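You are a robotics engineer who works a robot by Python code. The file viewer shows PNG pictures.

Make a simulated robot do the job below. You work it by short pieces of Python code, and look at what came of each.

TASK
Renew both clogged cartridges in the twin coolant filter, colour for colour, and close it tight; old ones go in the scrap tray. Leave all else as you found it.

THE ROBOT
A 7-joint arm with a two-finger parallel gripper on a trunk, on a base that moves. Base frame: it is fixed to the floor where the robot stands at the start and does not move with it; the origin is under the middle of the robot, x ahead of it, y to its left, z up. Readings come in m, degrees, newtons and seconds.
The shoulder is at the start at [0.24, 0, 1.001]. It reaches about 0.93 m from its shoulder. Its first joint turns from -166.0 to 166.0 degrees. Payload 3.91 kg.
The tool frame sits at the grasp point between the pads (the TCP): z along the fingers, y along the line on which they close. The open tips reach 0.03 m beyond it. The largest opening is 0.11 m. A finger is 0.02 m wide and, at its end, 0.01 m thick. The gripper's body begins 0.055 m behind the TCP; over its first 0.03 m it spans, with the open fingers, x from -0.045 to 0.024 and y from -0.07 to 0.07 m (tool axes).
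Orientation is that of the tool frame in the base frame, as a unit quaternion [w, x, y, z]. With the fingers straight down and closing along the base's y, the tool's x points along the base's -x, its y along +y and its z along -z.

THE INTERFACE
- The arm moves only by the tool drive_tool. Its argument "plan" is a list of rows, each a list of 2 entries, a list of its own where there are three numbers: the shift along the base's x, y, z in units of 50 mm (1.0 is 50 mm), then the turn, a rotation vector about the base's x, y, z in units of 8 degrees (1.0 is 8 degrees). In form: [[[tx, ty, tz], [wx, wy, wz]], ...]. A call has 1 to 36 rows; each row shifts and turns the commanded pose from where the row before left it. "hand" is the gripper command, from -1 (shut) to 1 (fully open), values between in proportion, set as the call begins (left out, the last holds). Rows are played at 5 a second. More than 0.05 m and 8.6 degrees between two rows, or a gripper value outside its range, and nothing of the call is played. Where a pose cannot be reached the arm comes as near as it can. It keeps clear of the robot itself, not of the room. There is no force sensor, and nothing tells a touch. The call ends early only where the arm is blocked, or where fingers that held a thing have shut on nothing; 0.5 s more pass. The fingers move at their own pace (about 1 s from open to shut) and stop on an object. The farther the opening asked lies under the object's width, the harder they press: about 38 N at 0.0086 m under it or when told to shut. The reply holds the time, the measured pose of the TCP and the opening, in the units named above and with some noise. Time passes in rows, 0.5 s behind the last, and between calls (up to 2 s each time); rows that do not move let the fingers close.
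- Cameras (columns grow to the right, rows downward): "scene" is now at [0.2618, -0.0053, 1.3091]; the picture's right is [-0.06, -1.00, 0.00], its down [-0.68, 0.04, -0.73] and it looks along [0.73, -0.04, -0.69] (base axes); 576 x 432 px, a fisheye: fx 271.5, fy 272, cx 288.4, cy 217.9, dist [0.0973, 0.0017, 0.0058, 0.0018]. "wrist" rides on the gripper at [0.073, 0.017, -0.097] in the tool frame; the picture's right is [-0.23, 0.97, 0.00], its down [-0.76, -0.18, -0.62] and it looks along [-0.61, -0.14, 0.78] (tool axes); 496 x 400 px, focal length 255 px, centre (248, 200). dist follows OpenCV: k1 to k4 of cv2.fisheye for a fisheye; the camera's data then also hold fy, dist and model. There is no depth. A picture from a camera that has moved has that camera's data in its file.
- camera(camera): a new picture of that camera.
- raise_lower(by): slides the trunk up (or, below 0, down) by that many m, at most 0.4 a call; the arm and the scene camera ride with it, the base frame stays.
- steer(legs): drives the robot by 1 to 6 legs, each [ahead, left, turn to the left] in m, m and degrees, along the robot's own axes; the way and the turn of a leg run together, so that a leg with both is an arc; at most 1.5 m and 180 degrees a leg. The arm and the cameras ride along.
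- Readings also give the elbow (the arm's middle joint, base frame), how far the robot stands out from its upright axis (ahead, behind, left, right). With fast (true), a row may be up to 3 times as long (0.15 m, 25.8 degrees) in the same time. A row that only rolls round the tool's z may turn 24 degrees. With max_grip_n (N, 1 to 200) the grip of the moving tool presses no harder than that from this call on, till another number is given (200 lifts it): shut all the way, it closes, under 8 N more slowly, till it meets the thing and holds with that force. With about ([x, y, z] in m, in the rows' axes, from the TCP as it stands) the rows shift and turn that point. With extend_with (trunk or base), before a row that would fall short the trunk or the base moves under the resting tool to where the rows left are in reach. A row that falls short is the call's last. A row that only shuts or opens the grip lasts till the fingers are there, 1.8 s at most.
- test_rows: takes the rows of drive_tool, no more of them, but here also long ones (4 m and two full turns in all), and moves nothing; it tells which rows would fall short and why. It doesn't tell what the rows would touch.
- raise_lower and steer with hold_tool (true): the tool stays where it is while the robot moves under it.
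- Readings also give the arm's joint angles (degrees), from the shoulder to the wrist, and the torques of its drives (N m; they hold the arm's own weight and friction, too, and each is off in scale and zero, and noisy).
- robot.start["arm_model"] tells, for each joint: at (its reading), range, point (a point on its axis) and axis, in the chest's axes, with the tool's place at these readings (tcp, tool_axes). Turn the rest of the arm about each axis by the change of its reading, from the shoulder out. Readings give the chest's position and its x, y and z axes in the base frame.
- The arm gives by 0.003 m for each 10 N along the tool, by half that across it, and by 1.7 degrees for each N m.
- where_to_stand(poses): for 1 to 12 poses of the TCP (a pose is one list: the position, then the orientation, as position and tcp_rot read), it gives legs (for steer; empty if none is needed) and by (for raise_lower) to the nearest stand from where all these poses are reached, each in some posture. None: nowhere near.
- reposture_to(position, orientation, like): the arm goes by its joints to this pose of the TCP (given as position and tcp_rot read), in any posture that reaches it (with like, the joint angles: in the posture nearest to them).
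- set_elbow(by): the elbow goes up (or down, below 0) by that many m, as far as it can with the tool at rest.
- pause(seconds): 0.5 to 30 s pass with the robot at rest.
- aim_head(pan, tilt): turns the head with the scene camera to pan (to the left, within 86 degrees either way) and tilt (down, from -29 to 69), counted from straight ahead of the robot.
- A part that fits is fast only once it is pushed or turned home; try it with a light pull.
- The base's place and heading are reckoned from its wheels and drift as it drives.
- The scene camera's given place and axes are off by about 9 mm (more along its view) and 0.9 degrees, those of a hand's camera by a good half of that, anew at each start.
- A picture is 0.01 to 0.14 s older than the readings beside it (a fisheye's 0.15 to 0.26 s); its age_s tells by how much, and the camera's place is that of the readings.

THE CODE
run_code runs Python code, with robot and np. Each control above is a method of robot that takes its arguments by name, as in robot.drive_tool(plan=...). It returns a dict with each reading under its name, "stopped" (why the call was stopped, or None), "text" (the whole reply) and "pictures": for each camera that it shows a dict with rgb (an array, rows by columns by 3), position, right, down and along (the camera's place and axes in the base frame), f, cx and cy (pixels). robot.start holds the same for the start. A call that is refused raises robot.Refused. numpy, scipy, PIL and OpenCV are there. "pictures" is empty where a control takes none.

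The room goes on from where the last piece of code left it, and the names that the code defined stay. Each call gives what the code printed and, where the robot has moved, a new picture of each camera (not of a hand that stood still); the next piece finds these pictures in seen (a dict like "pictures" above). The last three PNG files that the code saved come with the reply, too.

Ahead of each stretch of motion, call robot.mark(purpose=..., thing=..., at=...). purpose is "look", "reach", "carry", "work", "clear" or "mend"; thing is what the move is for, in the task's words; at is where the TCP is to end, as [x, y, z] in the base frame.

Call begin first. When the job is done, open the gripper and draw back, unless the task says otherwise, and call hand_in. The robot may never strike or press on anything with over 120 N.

Request:
begin()

```text
The code runs in /workdir/runs/start0.
t: 0.0
position: [0.4608, 0.3096, 1.0753]
tcp_rot: [0.0, 0.0, 1.0, 0.0]
grip_width: 0.1103
joint angles: [4.3, 107.2, -57.3, 109.8, -60.6, 112.6, -63.4]
joint torques: [-0.73, 12.63, 7.78, -4.04, -0.18, 0.09, 0.12]
elbow: [0.5798, 0.0052, 1.1241]
trunk travel left (down, up): [-0.516, 0.166]
robot x, y, heading: [0.0008, 0.0004, -0.0]
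stands out: [0.652, 0.34, 0.379, 0.34]
chest position: [0.1393, -0.0008, 1.0015]
chest axes: [[1.0, 0.0, 0.0], [0.0, 1.0, 0.0], [0.0, 0.0, 1.0]]
head pan, tilt: [-3.3, 43.3]
at 0 s; pictures: scene, wrist
```

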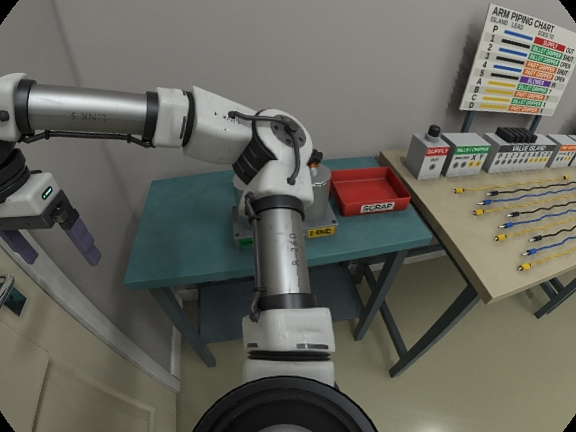

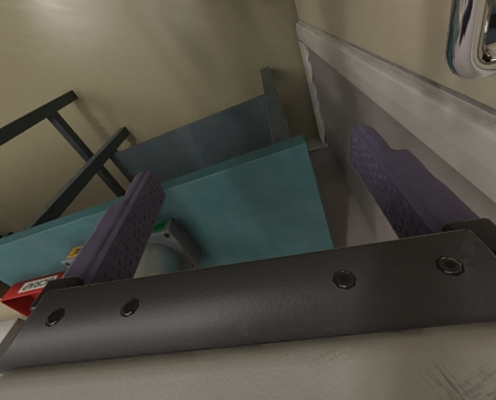

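```python
import json
from PIL import Image
s=robot.start
for k,v in s.items():
    if k!='pictures': print(k, v)
for c,p in s['pictures'].items():
    print(c,{k:v for k,v in p.items() if k!='rgb'})
im=Image.fromarray(s['pictures']['scene']['rgb'])
im.crop((130,100,460,330)).resize((1320,920),Image.LANCZOS).save('a.png')
print([m for m in dir(robot) if not m.startswith('_')])
```

```text
stopped None
text t: 0.0
position: [0.4608, 0.3096, 1.0753]
tcp_rot: [0.0, 0.0, 1.0, 0.0]
grip_width: 0.1103
joint angles: [4.3, 107.2, -57.3, 109.8, -60.6, 112.6, -63.4]
joint torques: [-0.73, 12.63, 7.78, -4.04, -0.18, 0.09, 0.12]
elbow: [0.5798, 0.0052, 1.1241]
trunk travel left (down, up): [-0.516, 0.166]
robot x, y, heading: [0.0008, 0.0004, -0.0]
stands out: [0.652, 0.34, 0.379, 0.34]
chest position: [0.1393, -0.0008, 1.0015]
chest axes: [[1.0, 0.0, 0.0], [0.0, 1.0, 0.0], [0.0, 0.0, 1.0]]
head pan, tilt: [-3.3, 43.3]
t 0.0
position [0.4608, 0.3096, 1.0753]
tcp_rot [0.0, 0.0, 1.0, 0.0]
grip_width 0.1103
joint angles [4.3, 107.2, -57.3, 109.8, -60.6, 112.6, -63.4]
joint torques [-0.73, 12.63, 7.78, -4.04, -0.18, 0.09, 0.12]
elbow [0.5798, 0.0052, 1.1241]
trunk travel left (down, up) [-0.516, 0.166]
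robot x, y, heading [0.0008, 0.0004, -0.0]
stands out [0.652, 0.34, 0.379, 0.34]
chest position [0.1393, -0.0008, 1.0015]
chest axes [[1.0, 0.0, 0.0], [0.0, 1.0, 0.0], [0.0, 0.0, 1.0]]
head pan, tilt [-3.3, 43.3]
arm_model {'at': [4.26, 107.2, -57.31, 109.77, -60.61, 112.64, -63.41], 'range': [[-164.0, 164.0], [-66.0, 124.0], [-147.0, 147.0], [2.0, 147.0], [-164.0, 164.0], [-115.0, 115.0], [-172.0, 172.0]], 'point': [[0.1, 0.0, 0.1], [0.1, 0.0, 0.0], [0.2029, -0.0077, 0.0319], [0.4395, 0.0045, 0.1247], [0.4224, 0.1073, 0.1851], [0.3212, 0.3093, 0.2794], [0.3212, 0.3093, 0.2094]], 'axis': [[0.0, 0.0, -1.0], [-0.0743, -0.9972, 0.0], [0.9526, -0.071, 0.2958], [-0.2884, -0.5201, 0.8039], [-0.4133, 0.825, 0.3855], [-0.8941, -0.4479, -0.0001], [-0.0002, 0.0005, -1.0]], 'slides': [False, False, False, False, False, False, False], 'tcp': [0.3212, 0.3094, 0.0744], 'tool_axes': [[-1.0, -0.0003, 0.0002], [-0.0003, 1.0, 0.0005], [-0.0002, 0.0005, -1.0]]}
scene {'position': array([ 0.2618, -0.0053,  1.3091]), 'right': array([-0.0569, -0.9984,  0.    ]), 'down': array([-0.6848,  0.0391, -0.7277]), 'along': array([ 0.7265, -0.0414, -0.6859]), 'f': 271.5, 'cx': 288.4, 'cy': 217.9, 'fy': 272.0, 'dist': array([0.0973, 0.0017, 0.0058, 0.0018]), 'model': 'fisheye', 'age_s': 0.171}
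wrist {'position': array([0.3897, 0.3264, 1.1724]), 'right': array([2.275e-01, 9.737e-01, 9.000e-04]), 'down': array([ 0.7624, -0.1788,  0.622 ]), 'along': array([ 0.6059, -0.1408, -0.783 ]), 'f': 254.7, 'cx': 248.0, 'cy': 200.0, 'age_s': 0.05}
['Refused', 'start']
at 0 s; pictures: a.png
```

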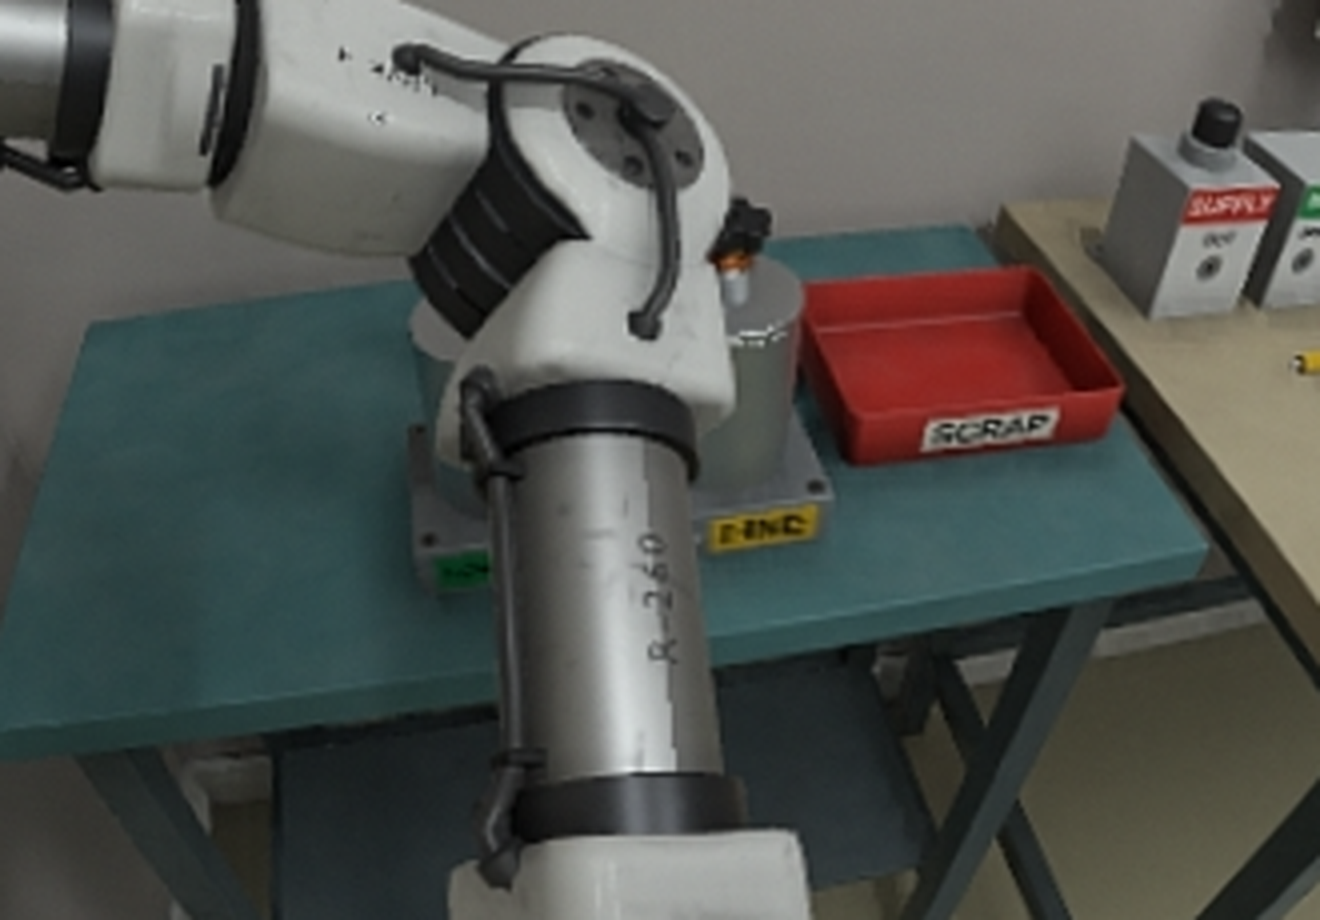

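```python
import cv2
from scipy.spatial.transform import Rotation as Rot
from scipy.optimize import least_squares
np.set_printoptions(precision=4,suppress=True,linewidth=150)
def ray(p,u,v):
    if p.get('model')=='fisheye':
        x=(u-p['cx'])/p['f']; y=(v-p['cy'])/p['fy']
        td=np.hypot(x,y); th=td; k=p['dist']
        for _ in range(20):
            f=th*(1+k[0]*th**2+k[1]*th**4+k[2]*th**6+k[3]*th**8)-td
            th-=f/(1+3*k[0]*th**2+5*k[1]*th**4+7*k[2]*th**6+9*k[3]*th**8)
        d=np.array([x/max(td,1e-9)*np.sin(th),y/max(td,1e-9)*np.sin(th),np.cos(th)])
    else:
        d=np.array([(u-p['cx'])/p['f'],(v-p['cy'])/p['f'],1.0]); d/=np.linalg.norm(d)
    return np.array(p['position']), d[0]*np.array(p['right'])+d[1]*np.array(p['down'])+d[2]*np.array(p['along'])
def proj(p,X):
    X=np.atleast_2d(X)-np.array(p['position'])
    c=np.stack([X@np.array(p['right']),X@np.array(p['down']),X@np.array(p['along'])],1)
    if p.get('model')=='fisheye':
        r=np.hypot(c[:,0],c[:,1]); th=np.arctan2(r,c[:,2]); k=p['dist']
        td=th*(1+k[0]*th**2+k[1]*th**4+k[2]*th**6+k[3]*th**8)
        return np.stack([p['cx']+p['f']*td*c[:,0]/np.maximum(r,1e-9),p['cy']+p['fy']*td*c[:,1]/np.maximum(r,1e-9)],1)
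    return np.stack([p['cx']+p['f']*c[:,0]/c[:,2],p['cy']+p['f']*c[:,1]/c[:,2]],1)
def onz(p,u,v,z):
    o,d=ray(p,u,v); return o+d*(z-o[2])/d[2]
def tri(*obs):
    A=np.zeros((3,3));b=np.zeros(3);rs=[]
    for p,u,v in obs:
        o,d=ray(p,u,v); d=d/np.linalg.norm(d); M=np.eye(3)-np.outer(d,d);A+=M;b+=M@o;rs.append((o,M))
    X=np.linalg.solve(A,b)
    return X,[round(float(np.linalg.norm(M@(X-o))),4) for o,M in rs]
def crop(p,box,name,sc=4):
    im=Image.fromarray(p['rgb'] if isinstance(p,dict) else p).crop(box)
    im=im.resize((im.width*sc,im.height*sc),Image.BICUBIC); im.save(name); return im
S0=s['pictures']['scene'];W0=s['pictures']['wrist']
print(tri((S0,124.5,284),(W0,305,141)))
print(tri((S0,321,232),(W0,75,252)))
print(tri((S0,377,207),(W0,35,283)))
print(tri((S0,237,235),(W0,167,235)))
AM=s['arm_model']
def fk(q,chest=None):
    R=np.eye(3);t=np.zeros(3);pts=[]
    for i in range(7):
        a=np.array(AM['axis'][i]);a/=np.linalg.norm(a);p=np.array(AM['point'][i])
        pts.append(R@p+t)
        Ri=Rot.from_rotvec(a*np.radians(q[i]-AM['at'][i])).as_matrix()
        t=R@(p-Ri@p)+t;R=R@Ri
    c=np.array(chest if chest is not None else s['chest position'])
    return R@np.array(AM['tcp'])+t+c, R@np.array(AM['tool_axes']).T, np.array(pts)+c
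print(fk(s['joint angles']))
print(fk([0,90,0,0,0,0,0]))
crop(W0,(0,150,250,350),'a.png',5)
```

```text
(array([0.5992, 0.3752, 0.7829]), [0.007, 0.007])
(array([ 0.7076, -0.1099,  0.8329]), [0.003, 0.003])
(array([ 0.7901, -0.2785,  0.83  ]), [0.006, 0.006])
(array([0.7067, 0.093 , 0.8329]), [0.0047, 0.0047])
(array([0.4605, 0.3085, 1.0759]), array([[-1.    ,  0.    , -0.0004],
       [ 0.    ,  1.    ,  0.0011],
       [ 0.0004,  0.0011, -1.    ]]), array([[ 0.2393, -0.0008,  1.1015],
       [ 0.2393, -0.0008,  1.0015],
       [ 0.3422, -0.0086,  1.0334],
       [ 0.5788,  0.0035,  1.1262],
       [ 0.5617,  0.1063,  1.1866],
       [ 0.4605,  0.3083,  1.2809],
       [ 0.4605,  0.3083,  1.2109]]))
(array([ 1.1643, -0.0009,  1.0018]), array([[ 0.0002,  0.0001,  1.    ],
       [ 0.    ,  1.    , -0.0001],
       [-1.    ,  0.    ,  0.0002]]), array([[ 0.2393, -0.0008,  1.1015],
       [ 0.2393, -0.0008,  1.0015],
       [ 0.3473, -0.0008,  1.0015],
       [ 0.5993, -0.0009,  1.0369],
       [ 0.7144, -0.0009,  1.0016],
       [ 0.9593, -0.0009,  1.0017],
       [ 1.0293, -0.0009,  1.0017]]))
at 0 s; pictures: a.png
```

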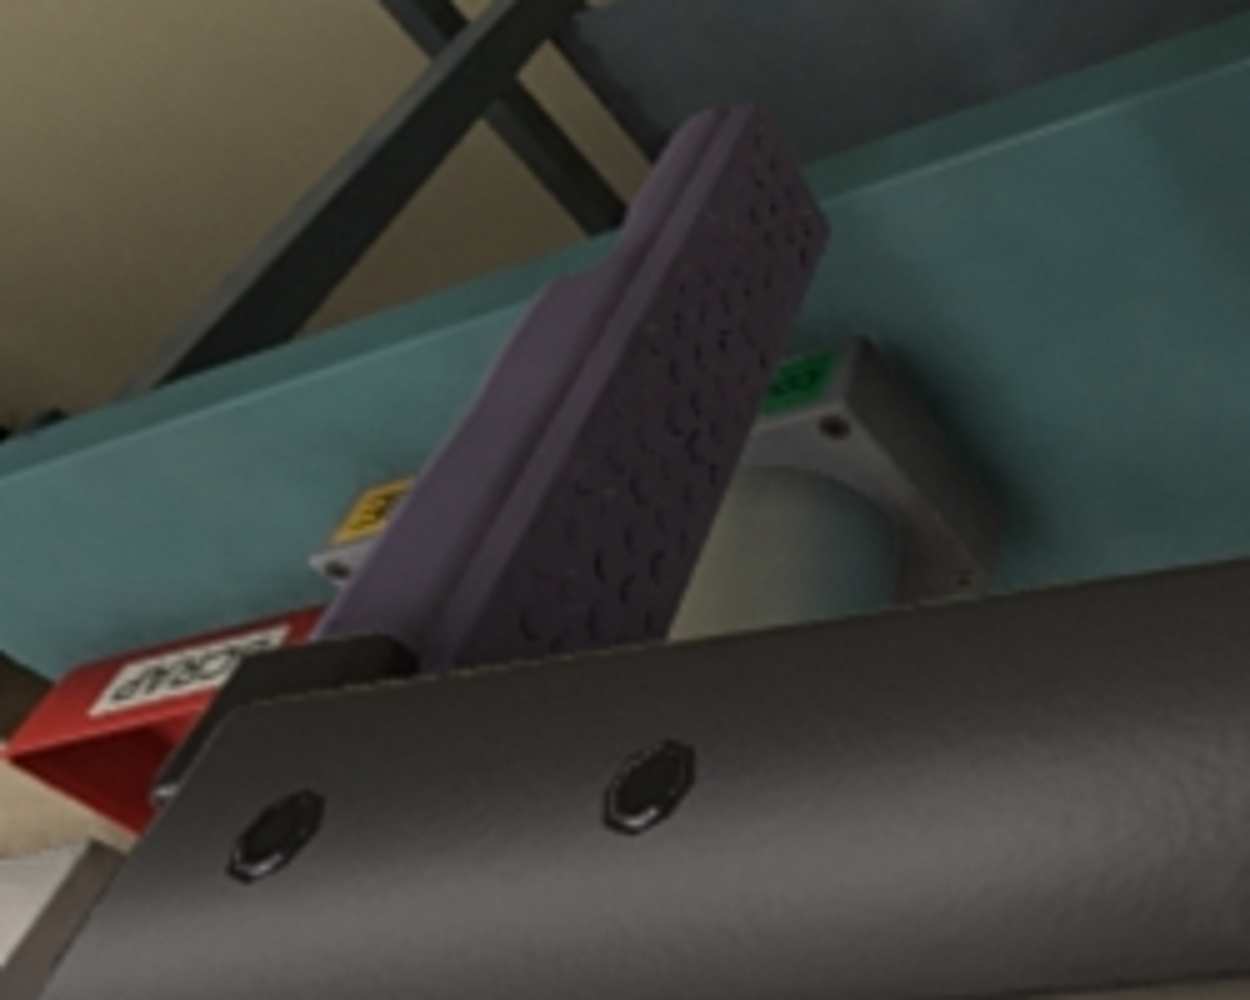

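```python
robot.mark(purpose="reach",thing="twin coolant filter",at=[0.461,0.31,1.235])
r=robot.raise_lower(by=0.16)
print(r['text'])
S1=robot.camera(camera='scene')['pictures']['scene']
crop(S1,(130,130,460,360),'a.png',4)
print(robot.test_rows(plan=[[[3.0,-6.4,0],[0,0,0]]])['text'])
```

```text
t: 2.6
position: [0.461, 0.3084, 1.2351]
tcp_rot: [0.0, 0.0, 1.0, 0.0]
grip_width: 0.1103
joint angles: [4.3, 107.0, -57.4, 109.9, -60.7, 112.6, -63.3]
joint torques: [-0.53, 12.97, 7.54, -4.29, -0.02, 0.16, 0.07]
elbow: [0.5795, 0.0028, 1.2861]
trunk travel left (down, up): [-0.676, 0.006]
robot x, y, heading: [0.0008, 0.0004, -0.0]
stands out: [0.653, 0.34, 0.379, 0.34]
chest position: [0.14, 0.0001, 1.1619]
chest axes: [[1.0, 0.0, -0.0002], [0.0, 1.0, 0.0], [0.0002, 0.0, 1.0]]
head pan, tilt: [-3.3, 43.3]
every row is in reach
at 3 s; pictures: scene, wrist, a.png
```

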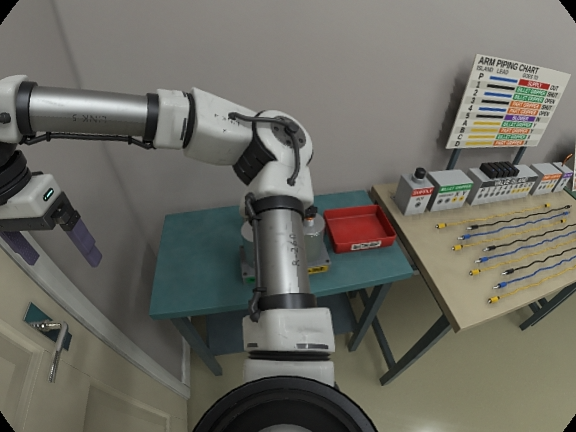

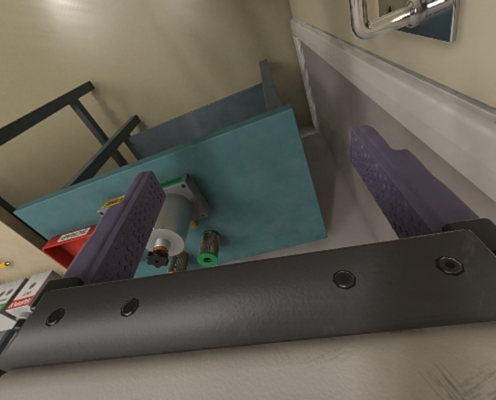

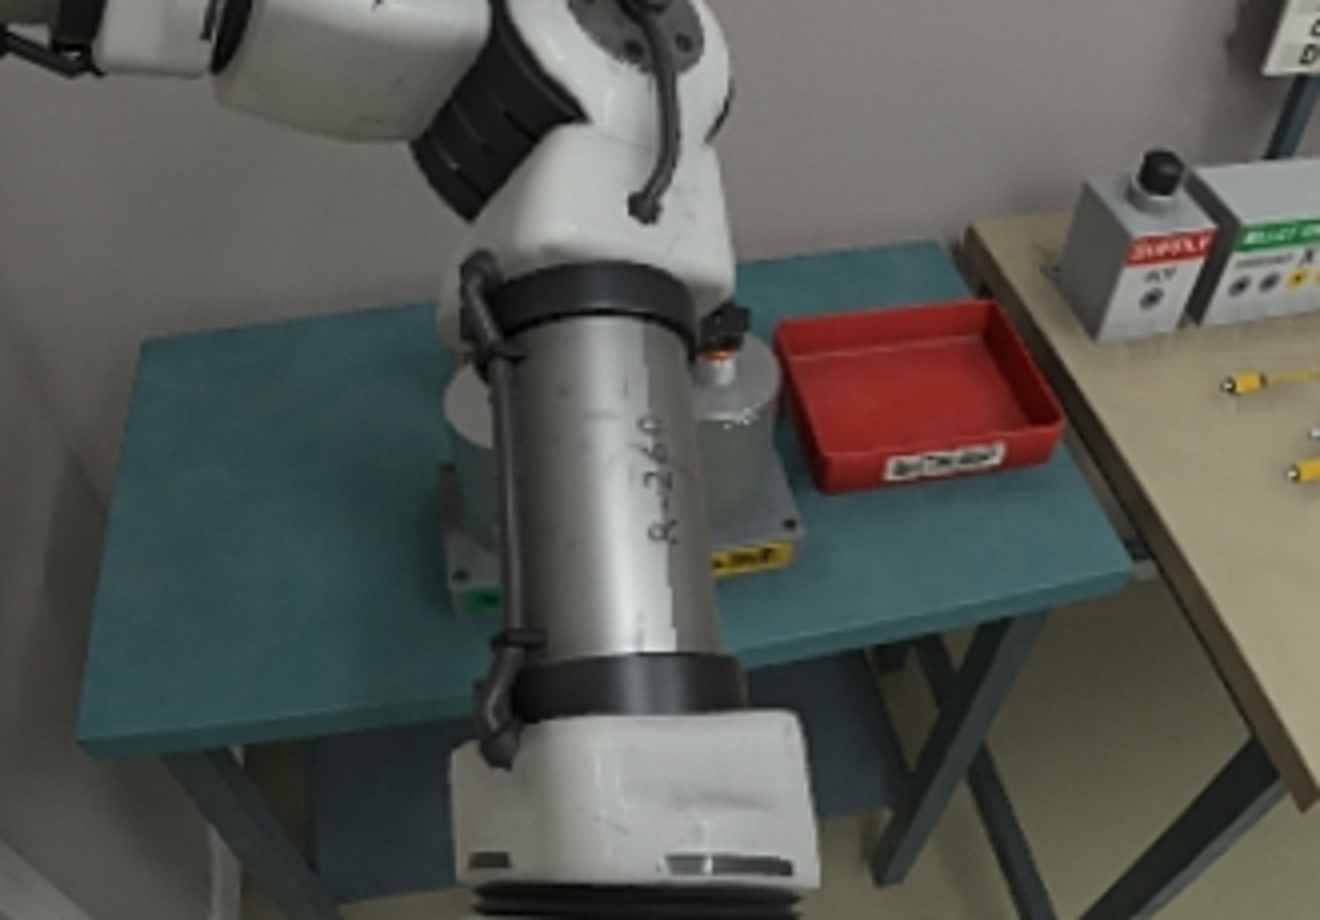

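```python
W1=seen['wrist']
crop(W1,(80,160,260,300),'a.png',7)
print(tri((S0,130+742/4,100+222/4),(S1,130+725/4,130+322/4)))
print(tri((S0,130+90/4,100+324/4),(S1,130+142/4,130+341/4),(W1,327,236)))
print(tri((S0,130+1205/4,100+545/4),(S1,130+1131/4,130+564/4),(W1,14,211)))
print(tri((S0,124.5,284),(S1,130+80/4,130+738/4),(W1,292,108),(W0,305,141)))
```

```text
(array([ 0.774 , -0.0932,  1.0086]), [0.0004, 0.0004])
(array([1.0189, 0.4289, 0.7881]), [0.0065, 0.0046, 0.0111])
(array([ 0.6987, -0.4149,  0.8036]), [0.0034, 0.0053, 0.0086])
(array([0.5986, 0.3734, 0.7845]), [0.0065, 0.0091, 0.0079, 0.0077])
at 3 s; pictures: a.png
```

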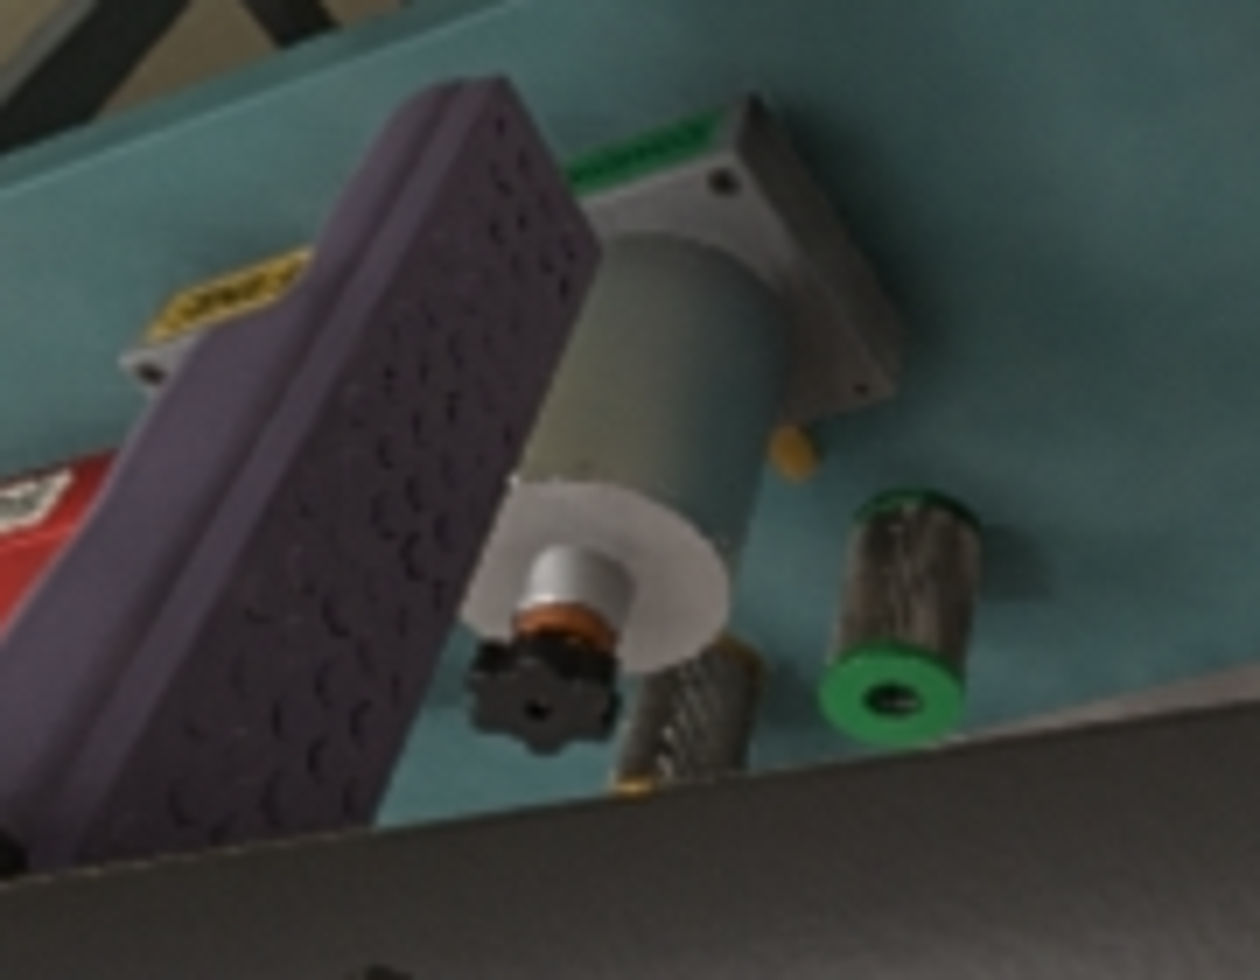

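```python
def q2R(q): return Rot.from_quat([q[1],q[2],q[3],q[0]])
def R2q(R):
    x,y,z,w=R.as_quat(); return [w,x,y,z]
DOWN=q2R([0,0,1,0])
def yawR(deg,tilt=0):
    return Rot.from_euler('z',deg,degrees=True)*Rot.from_euler('y',-tilt,degrees=True)*DOWN
class St: pass
st=St(); st.p=np.array(r['position']); st.R=DOWN; st.last=r
LOG=[]
def brief(r):
    R=q2R(r['tcp_rot']); e=(R*DOWN.inv()).as_euler('ZYX',degrees=True)
    print('t',r['t'],'pos',r['position'],'ypr',e.round(1),'grip',r['grip_width'],'stopped',r['stopped'])
    print('  q',r['joint angles'],'tau',r['joint torques'],'elbow',r['elbow'],'chest z',r['chest position'][2])
def rows_for(wps,step=0.035,astep=7.5,ease=True,blend=0.0,p0=None,R0=None):
    # wps: list of (pos, Rot or None); returns list of (p,R) samples along a corner-rounded path
    P=[np.array(st.p if p0 is None else p0,float)];Rs=[st.R if R0 is None else R0]
    for p,R in wps:
        P.append(np.array(p,float) if p is not None else P[-1]);Rs.append(R if R is not None else Rs[-1])
    L=[max(np.linalg.norm(P[i+1]-P[i])/step,np.degrees((Rs[i+1]*Rs[i].inv()).magnitude())/astep,1e-6) for i in range(len(P)-1)]
    C=np.r_[0,np.cumsum(L)];T=C[-1]
    def at(u):
        i=min(np.searchsorted(C,u,side='right')-1,len(L)-1);f=(u-C[i])/L[i]
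        return P[i]+f*(P[i+1]-P[i]),Rot.from_rotvec((Rs[i+1]*Rs[i].inv()).as_rotvec()*f)*Rs[i]
    def atb(u):
        p,R=at(u)
        if blend>0:
            for i in range(1,len(P)-1):
                l0=np.linalg.norm(P[i]-P[i-1]);l1=np.linalg.norm(P[i+1]-P[i])
                if l0<1e-6 or l1<1e-6: continue
                a=min(blend/l0,0.5)*L[i-1];b=min(blend/l1,0.5)*L[i]
                if C[i]-a<u<C[i]+b:
                    f=0.5*(u-C[i]+a)/a if u<C[i] else 0.5+0.5*(u-C[i])/b
                    p=(1-f)**2*at(C[i]-a)[0]+2*f*(1-f)*P[i]+f*f*at(C[i]+b)[0]
        return p,R
    if ease and T>1.5:
        n=int(np.ceil(T+1.0));w=np.ones(n);w[0]=w[-1]=0.5
    else:
        n=int(np.ceil(T-1e-9));w=np.ones(max(n,1))
    U=np.cumsum(w)/w.sum()*T
    return [atb(min(u,T)) for u in U]
def to_plan(smp,p0=None,R0=None):
    p=st.p if p0 is None else p0;R=st.R if R0 is None else R0;plan=[]
    for p1,R1 in smp:
        plan.append([[float(x) for x in (p1-p)/0.05],[float(x) for x in np.degrees((R1*R.inv()).as_rotvec())/8]]);p,R=p1,R1
    return plan
def play(smp,quiet=False,**kw):
    r=None
    for i in range(0,len(smp),36):
        part=smp[i:i+36]
        r=robot.drive_tool(plan=to_plan(part),**kw)
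        st.last=r;LOG.append(r)
        if r['stopped']:
            print('STOPPED',r['text']);st.p=np.array(r['position']);st.R=q2R(r['tcp_rot']);return r
        st.p,st.R=part[-1]
    if not quiet: brief(r);print('  cmd',st.p)
    return r
def go(wps,step=0.035,astep=7.5,ease=True,blend=0.0,**kw):
    return play(rows_for(wps,step,astep,ease,blend),**kw)
def snap(c):
    rr=robot.camera(camera=c);p=rr['pictures'][c]
    p['tcp']=rr.get('position',st.last['position']);p['rot']=rr.get('tcp_rot',st.last['tcp_rot']);p['cmd']=(st.p.copy(),st.R)
    return p
def avg(c,n=4):
    ps=[snap(c) for _ in range(n)]
    p=dict(ps[0]);p['rgb']=np.mean([x['rgb'].astype(float) for x in ps],0).round().astype(np.uint8)
    for k in ('position','right','down','along','tcp'): p[k]=np.mean([x[k] for x in ps],0)
    return p
W1=avg('wrist')
robot.mark(purpose="reach",thing="star knob of the left filter bowl",at=[0.69,0.05,1.16])
r=go([([0.69,0.05,1.16],yawR(0))],step=0.045)
print(r['pictures'].keys())
S2=avg('scene');W2=avg('wrist')
crop(S2,(190,160,410,320),'a.png',6);crop(W2,(0,0,496,300),'b.png',3)
print(robot.camera(camera='wrist')['text'])
```

```text
t 4.8 pos [0.6909, 0.0507, 1.161] ypr [0.  0.1 0.1] grip 0.1103 stopped None
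  q [49.5, 107.7, -72.6, 104.4, -67.9, 101.5, -120.2] tau [-0.46, 15.03, 8.99, -3.32, -0.17, 0.05, 0.15] elbow [0.4871, -0.2361, 1.2786] chest z 1.1602
  cmd [0.69 0.05 1.16]
dict_keys([])
taken
at 5 s; pictures: scene, wrist, a.png, b.png
```

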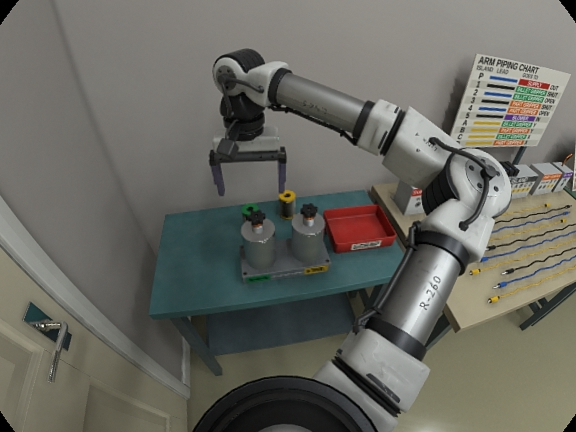

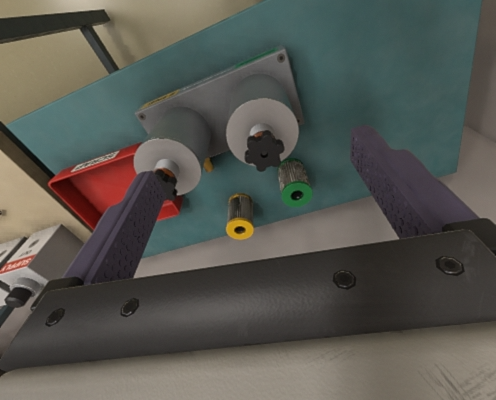

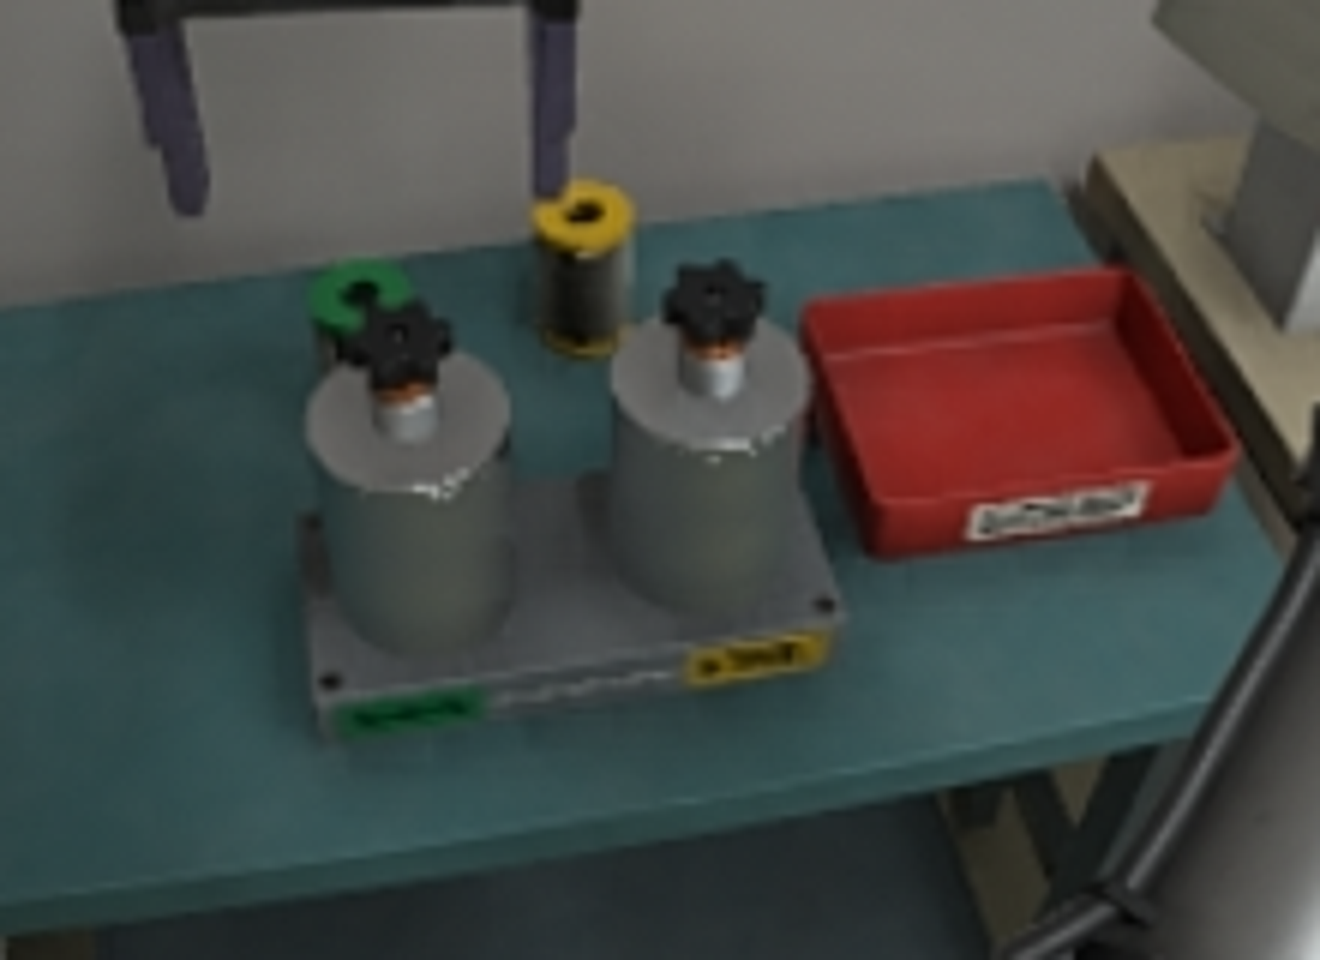

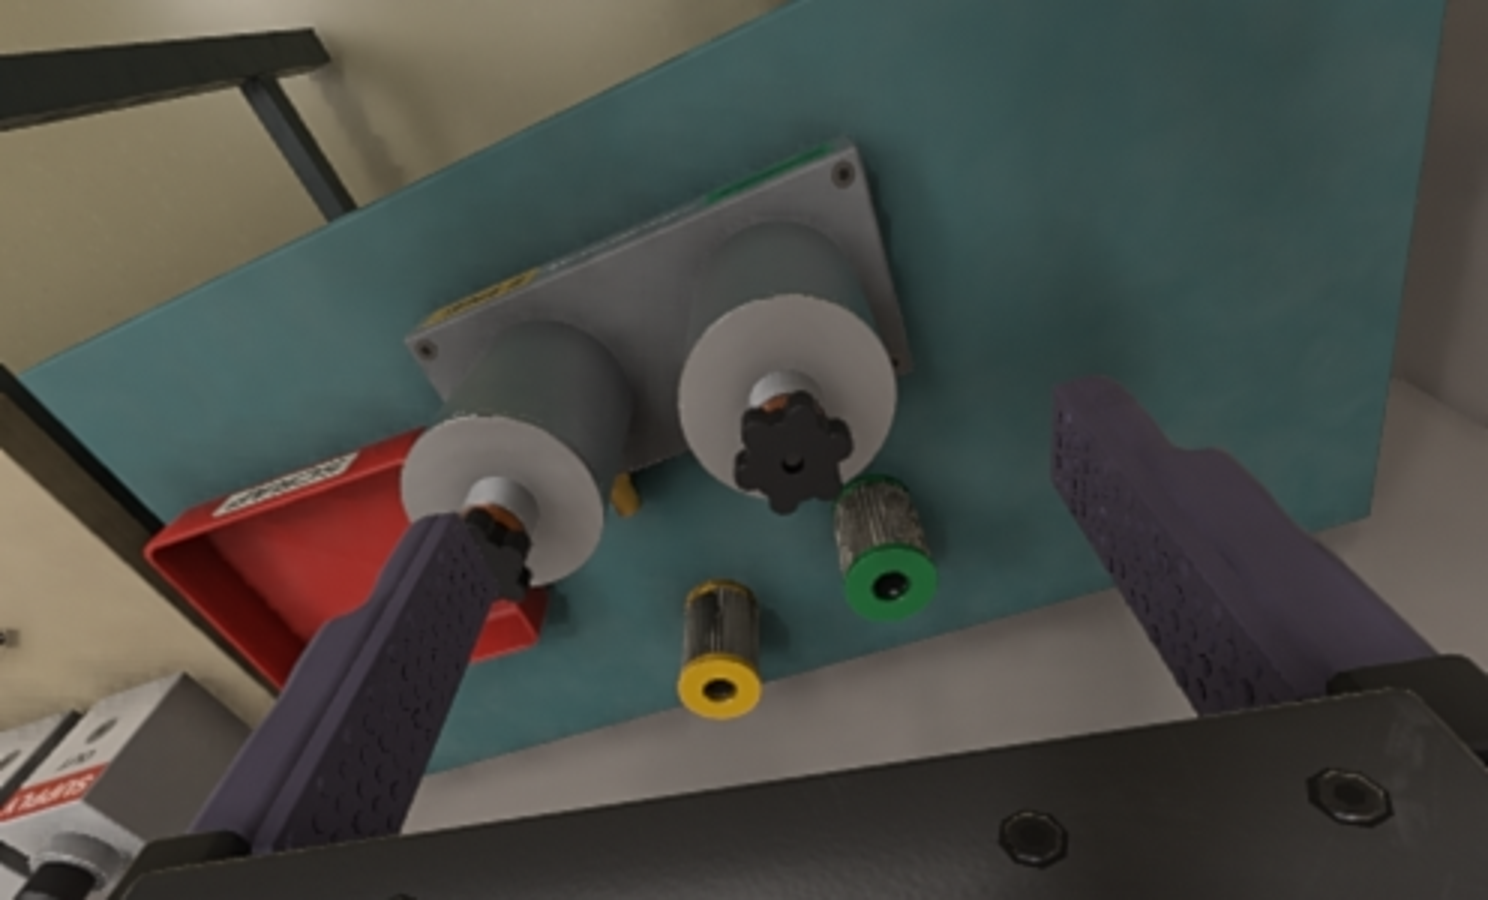

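```python
from PIL import ImageDraw
from scipy import ndimage as ndi
def montage(items,name,half=12,sc=10,cols=5,gain=1.0):
    tiles=[]
    for lab,p,u,v in items:
        n=2*half*sc
        M=np.array([[1/sc,0,u-half+0.5/sc],[0,1/sc,v-half+0.5/sc]])
        t=cv2.warpAffine(p['rgb'],M,(n,n),flags=cv2.INTER_CUBIC|cv2.WARP_INVERSE_MAP)
        t=np.clip(t*gain,0,255).astype(np.uint8)
        im=Image.fromarray(t);d=ImageDraw.Draw(im);c=n/2
        d.line([(c-5,c),(c+5,c)],fill=(255,0,255));d.line([(c,c-5),(c,c+5)],fill=(255,0,255));d.text((2,2),f"{lab} {u:.1f},{v:.1f}",fill=(255,255,0))
        tiles.append(im)
    rows=(len(tiles)+cols-1)//cols
    out=Image.new('RGB',(cols*(n+2),rows*(n+2)))
    for i,t in enumerate(tiles): out.paste(t,((i%cols)*(n+2),(i//cols)*(n+2)))
    out.save(name)
def blob(p,u,v,rad=3.0,ch=None,sign=1):
    g=p['rgb'].astype(float).mean(2) if ch is None else p['rgb'][...,ch].astype(float)
    g=g*sign
    for _ in range(8):
        yy,xx=np.mgrid[-rad:rad:41j,-rad:rad:41j];m=xx**2+yy**2<=rad**2
        val=ndi.map_coordinates(g,[v+yy,u+xx],order=1)
        ring=m&(xx**2+yy**2>(0.8*rad)**2)
        thr=0.6*np.median(val[ring])+0.4*val[m].min()
        w=np.clip(thr-val,0,None)*m
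        u+=(w*xx).sum()/w.sum();v+=(w*yy).sum()/w.sum()
    return u,v
def c2(x,y,x0,y0,sc): return (x0+(x+0.5)/sc-0.5,y0+(y+0.5)/sc-0.5)
PICS={'S0':S0,'S1':S1,'S2':S2,'W0':W0,'W1':W1,'W2':W2}
OBS=[]
def add(n,k,uv,rad=None,sig=0.4):
    if rad: uv=blob(PICS[k],*uv,rad)
    OBS.append((n,k,uv[0],uv[1],sig))
add('sFL','S2',c2(331,681,190,160,6),3);add('sFR','S2',c2(824,605,190,160,6),3);add('sBL','S2',c2(313,522,190,160,6),None,0.7)
add('sFL','S0',c2(429,540,130,100,4),3);add('sFR','S0',c2(816,486,130,100,4),3);add('sBL','S0',c2(420,429,130,100,4),None,0.7)
add('sFL','W2',c2(843,174,0,0,3),3);add('sFR','W2',c2(426,349,0,0,3),3);add('sBL','W2',c2(895,362,0,0,3),None,0.7)
add('sFL','W1',c2(723,182,80,160,7),3);add('sFR','W1',c2(151,373,80,160,7),2.5);add('sBL','W1',c2(861,388,80,160,7),2)
add('sFL','W0',c2(834,427,0,150,5),4);add('sFR','W0',c2(337,570,0,150,5),2.5);add('sBL','W0',c2(964,579,0,150,5),2)
add('gN','S2',c2(362,293,190,160,6),None,0.6);add('yN','S2',c2(586,211,190,160,6),4)
add('gN','W2',c2(891,586,0,0,3),None,0.6);add('yN','W2',c2(719,689,0,0,3),None,0.6)
add('gN','W1',c2(893,699,80,160,7),None,0.6)
add('kL','W2',c2(793,463,0,0,3),None,0.6);add('kL','W1',c2(539,706,80,160,7),None,0.6);add('kL','S2',c2(399,335,190,160,6),None,0.8)
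montage([(o[0]+o[1],PICS[o[1]],o[2],o[3]) for o in OBS],'a.png',cols=6,gain=1.5,half=11)
im=crop(W2,(215,70,325,215),'b.png',8)
Image.fromarray((255*(np.array(im)/255.)**0.6).astype(np.uint8)).save('b.png')
```

```text
at 5 s; pictures: a.png, b.png
```

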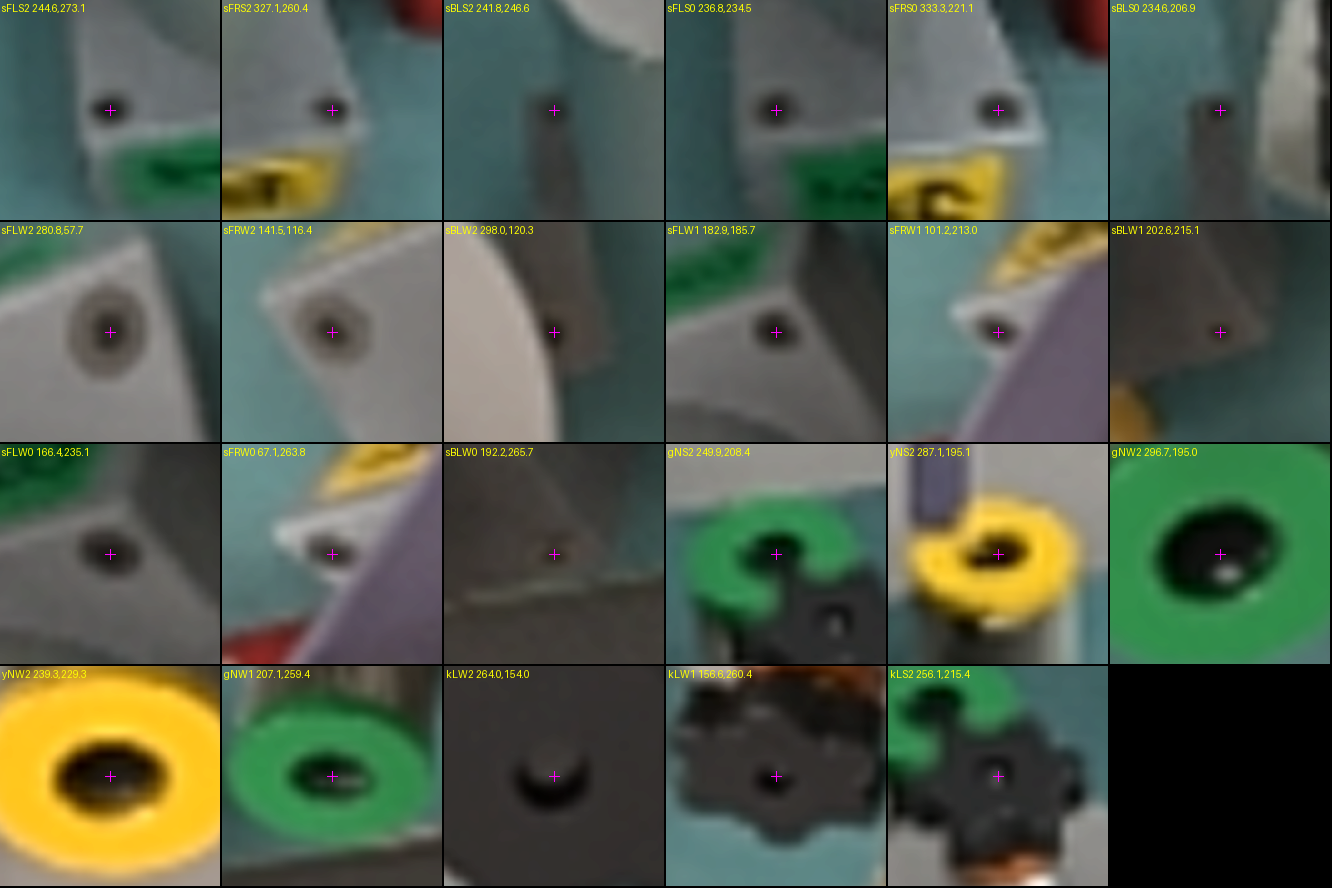

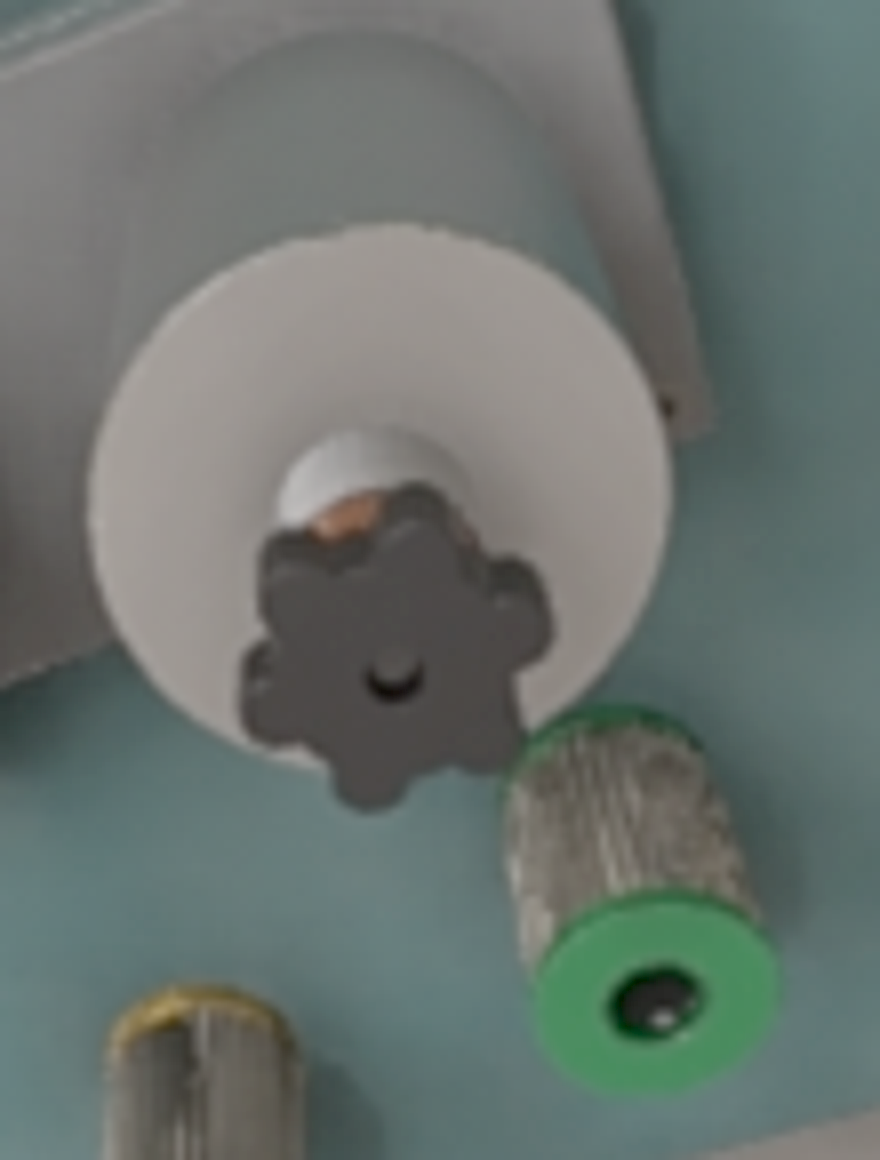

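```python
def corr(p,c):
    Rm=np.stack([p['right'],p['down'],p['along']],1)
    U,_,Vt=np.linalg.svd(Rm);Rm=U@Vt
    q=dict(p);q['position']=np.array(p['position'])+Rm@c[:3]
    R2=Rm@Rot.from_rotvec(c[3:6]).as_matrix();q['right'],q['down'],q['along']=R2.T
    if len(c)>6:
        q['f']=p['f']*(1+c[6])
        if 'fy' in p: q['fy']=p['fy']*(1+c[6])
    return q
CAL={'W':np.zeros(7),'S':np.zeros(7)}
def C(p): return corr(p,CAL['S' if p.get('model')=='fisheye' else 'W'])
def circ(c,a): return np.stack([c[0]+c[3]*np.cos(a),c[1]+c[3]*np.sin(a),np.full(len(a),c[2])],1)
def find_edges(p,X,win=3.0,minmag=6,closed=True):
    uv=proj(p,X);t=np.roll(uv,-1,0)-np.roll(uv,1,0)
    if not closed: t=np.gradient(uv,axis=0)
    t/=np.linalg.norm(t,axis=1)[:,None];n=np.stack([t[:,1],-t[:,0]],1)
    ss=np.arange(-win-1,win+1.01,0.125);img=p['rgb'].astype(float);out=[];idx=[]
    for i in range(len(uv)):
        pts=uv[i]+ss[:,None]*n[i]
        if pts.min()<1 or pts[:,0].max()>img.shape[1]-2 or pts[:,1].max()>img.shape[0]-2: continue
        pr=np.stack([ndi.map_coordinates(img[...,k],[pts[:,1],pts[:,0]],order=1) for k in range(3)],1)
        g=np.linalg.norm(ndi.gaussian_filter1d(pr,5,axis=0,order=1),axis=1)*8
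        g[:8]=0;g[-8:]=0;j=g.argmax()
        if g[j]>minmag and 8<j<len(ss)-9: out.append(pts[j]);idx.append(i)
    return np.array(out).reshape(-1,2),np.array(idx,int)
def curve_res(uvc,E):
    d=((E[:,None]-uvc[None])**2).sum(2);j=d.argmin(1)
    t=np.roll(uvc,-1,0)-np.roll(uvc,1,0);t/=np.linalg.norm(t,axis=1)[:,None]
    e=E-uvc[j];return e[:,0]*t[j,1]-e[:,1]*t[j,0]
AA=np.linspace(0,2*np.pi,180,endpoint=False)
EOBS={};CIR={};PT={};PE={}
def bundle(verbose=True):
    names=sorted({o[0] for o in OBS})
    for n in names:
        if n not in PT: PT[n]=tri(*[(C(PICS[o[1]]),o[2],o[3]) for o in OBS if o[0]==n])[0]
    cn=sorted({k[0] for k in EOBS});pk=sorted({o[1] for o in OBS}|{k[1] for k in EOBS})
    x0=np.concatenate([CAL['W'],CAL['S']]+[PE.get(k,np.zeros(6)) for k in pk]+[PT[n] for n in names]+[CIR[n] for n in cn])
    def un(x):
        cal={'W':x[:7],'S':x[7:14]};i=14
        pe={k:x[i+6*j:i+6*j+6] for j,k in enumerate(pk)};i+=6*len(pk)
        pt={k:x[i+3*j:i+3*j+3] for j,k in enumerate(names)};i+=3*len(names)
        ci={k:x[i+4*j:i+4*j+4] for j,k in enumerate(cn)}
        return cal,pe,pt,ci
    def f(x,show=False):
        cal,pe,pt,ci=un(x)
        cams={k:corr(corr(PICS[k],cal[k[0]]),pe[k]) for k in pk}
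        res=[cal['W']/np.array([.003,.003,.004,.006,.006,.006,.003]),cal['S']/np.array([.005,.005,.008,.01,.01,.01,.003])]
        for k in pk: res.append(pe[k]/np.array([.0006]*3+[.0012]*3))
        for n,k,u,v,sg in OBS:
            e=proj(cams[k],pt[n])[0]-[u,v];res.append(e/sg)
            if show and np.abs(e).max()>0.8: print('  big',n,k,e.round(2))
        for (n,k),E in EOBS.items():
            e=curve_res(proj(cams[k],circ(ci[n],AA)),E)
            if show: print('  edge',n,k,len(E),'mean %.2f sd %.2f'%(e.mean(),e.std()))
            res.append(e/(0.3*np.sqrt(max(len(E),8)/8)))
        res.append(np.array(EXTRA(cal,pt,ci)))
        return np.concatenate(res)
    sol=least_squares(f,x0,x_scale=0.001,loss='soft_l1',f_scale=2.0,diff_step=None)
    cal,pe,pt,ci=un(sol.x);CAL.update(cal);PE.update(pe);PT.update(pt);CIR.update(ci)
    sd=un(np.sqrt(np.diag(np.linalg.pinv(sol.jac.T@sol.jac))))
    if verbose:
        f(sol.x,True);print('cost',sol.cost)
        for k in cal: print(k,cal[k],'sd',sd[0][k])
        for k in pt: print(k,pt[k],'sd',sd[2][k])
        for k in ci: print(k,ci[k],'sd',sd[3][k])
def EXTRA(cal,pt,ci):
    o=[(pt['sFL'][2]-pt['sFR'][2])/0.0003,(pt['sFL'][2]-pt['sBL'][2])/0.0003]
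    if 'bL' in ci and 'bR' in ci: o+=list((ci['bL'][2:]-ci['bR'][2:])/0.0002)
    if 'cg' in ci and 'cy' in ci: o+=list((ci['cg'][2:]-ci['cy'][2:])/0.0005)
    return o
def CP(k): return corr(C(PICS[k]),PE.get(k,np.zeros(6)))
def overlay(p,curves,box,name,sc=6,pts=(),gam=0.7):
    im=Image.fromarray((255*(p['rgb']/255.)**gam).astype(np.uint8)).crop(box);im=im.resize((im.width*sc,im.height*sc),Image.BICUBIC);d=ImageDraw.Draw(im)
    for X in curves:
        uv=(proj(p,X)+0.5-np.array(box[:2]))*sc
        for u,v in uv: d.ellipse([u-0.8,v-0.8,u+0.8,v+0.8],fill=(255,0,255))
    for E in pts:
        for u,v in (np.array(E).reshape(-1,2)+0.5-np.array(box[:2]))*sc: d.ellipse([u-1,v-1,u+1,v+1],fill=(0,255,255))
    if name: im.save(name)
    return im
bundle()
w=CP('W2');k=PT['kL']
for z in (0.94,0.95,0.96,0.97):
    print(z,[onz(w,*c2(x,y,215,70,8),z)[:2]-k[:2] for x,y in ((88,515),(674,480),(385,225))])
```

```text
cost 3.4371430167235015
W [-0.0003  0.0008  0.0009 -0.0048  0.0048 -0.0004  0.0006] sd [0.0028 0.0028 0.0037 0.0042 0.0036 0.0031 0.0029]
S [-0.0014  0.0018 -0.0043 -0.0075 -0.0057 -0.0048 -0.0004] sd [0.004  0.0039 0.0048 0.0055 0.0056 0.0044 0.0029]
gN [0.9173 0.09   0.8868] sd [0.0049 0.0035 0.0054]
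kL [0.7555 0.0535 1.0065] sd [0.0037 0.0031 0.0043]
sBL [0.7977 0.1123 0.8394] sd [0.004  0.0033 0.0039]
sFL [0.6986 0.0981 0.8393] sd [0.0037 0.0032 0.0039]
sFR [ 0.7322 -0.1397  0.8393] sd [0.0039 0.0035 0.004 ]
yN [ 0.9822 -0.0346  0.8842] sd [0.0093 0.0041 0.0091]
0.94 [array([-0.0041, -0.0471]), array([0.0116, 0.0476]), array([-0.0386,  0.0093])]
0.95 [array([-0.0083, -0.0452]), array([0.0069, 0.0465]), array([-0.0417,  0.0094])]
0.96 [array([-0.0125, -0.0433]), array([0.0022, 0.0454]), array([-0.0448,  0.0096])]
0.97 [array([-0.0166, -0.0414]), array([-0.0024,  0.0443]), array([-0.0479,  0.0097])]
at 5 s; pictures: none, as the robot has not moved
```

```python
CIR['bL']=np.array([0.7555,0.0535,0.95,0.046])
pR=onz(CP('S2'),*c2(711,378,190,160,6),0.95);print(pR)
CIR['bR']=np.array([pR[0],pR[1],0.95,0.046])
CIR['cg']=np.r_[PT['gN'],0.028];CIR['cy']=np.r_[PT['yN'],0.028]
A72=np.linspace(0,2*np.pi,72,endpoint=False)
def show_all(keys,boxes,names,sc=5,pts=True):
    for k,b,nm in zip(keys,boxes,['a.png','b.png','c.png']):
        overlay(CP(k),[circ(CIR[n],A72) for n in names],b,nm,sc,[E for (n,kk),E in EOBS.items() if kk==k] if pts else [])
show_all(['W2','S2','W1'],[(120,80,330,250),(225,180,345,285),(130,200,240,285)],['bL','bR','cg','cy'],sc=6)
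```

```text
[ 0.7799 -0.0829  0.95  ]
at 5 s; pictures: a.png, b.png, c.png
```

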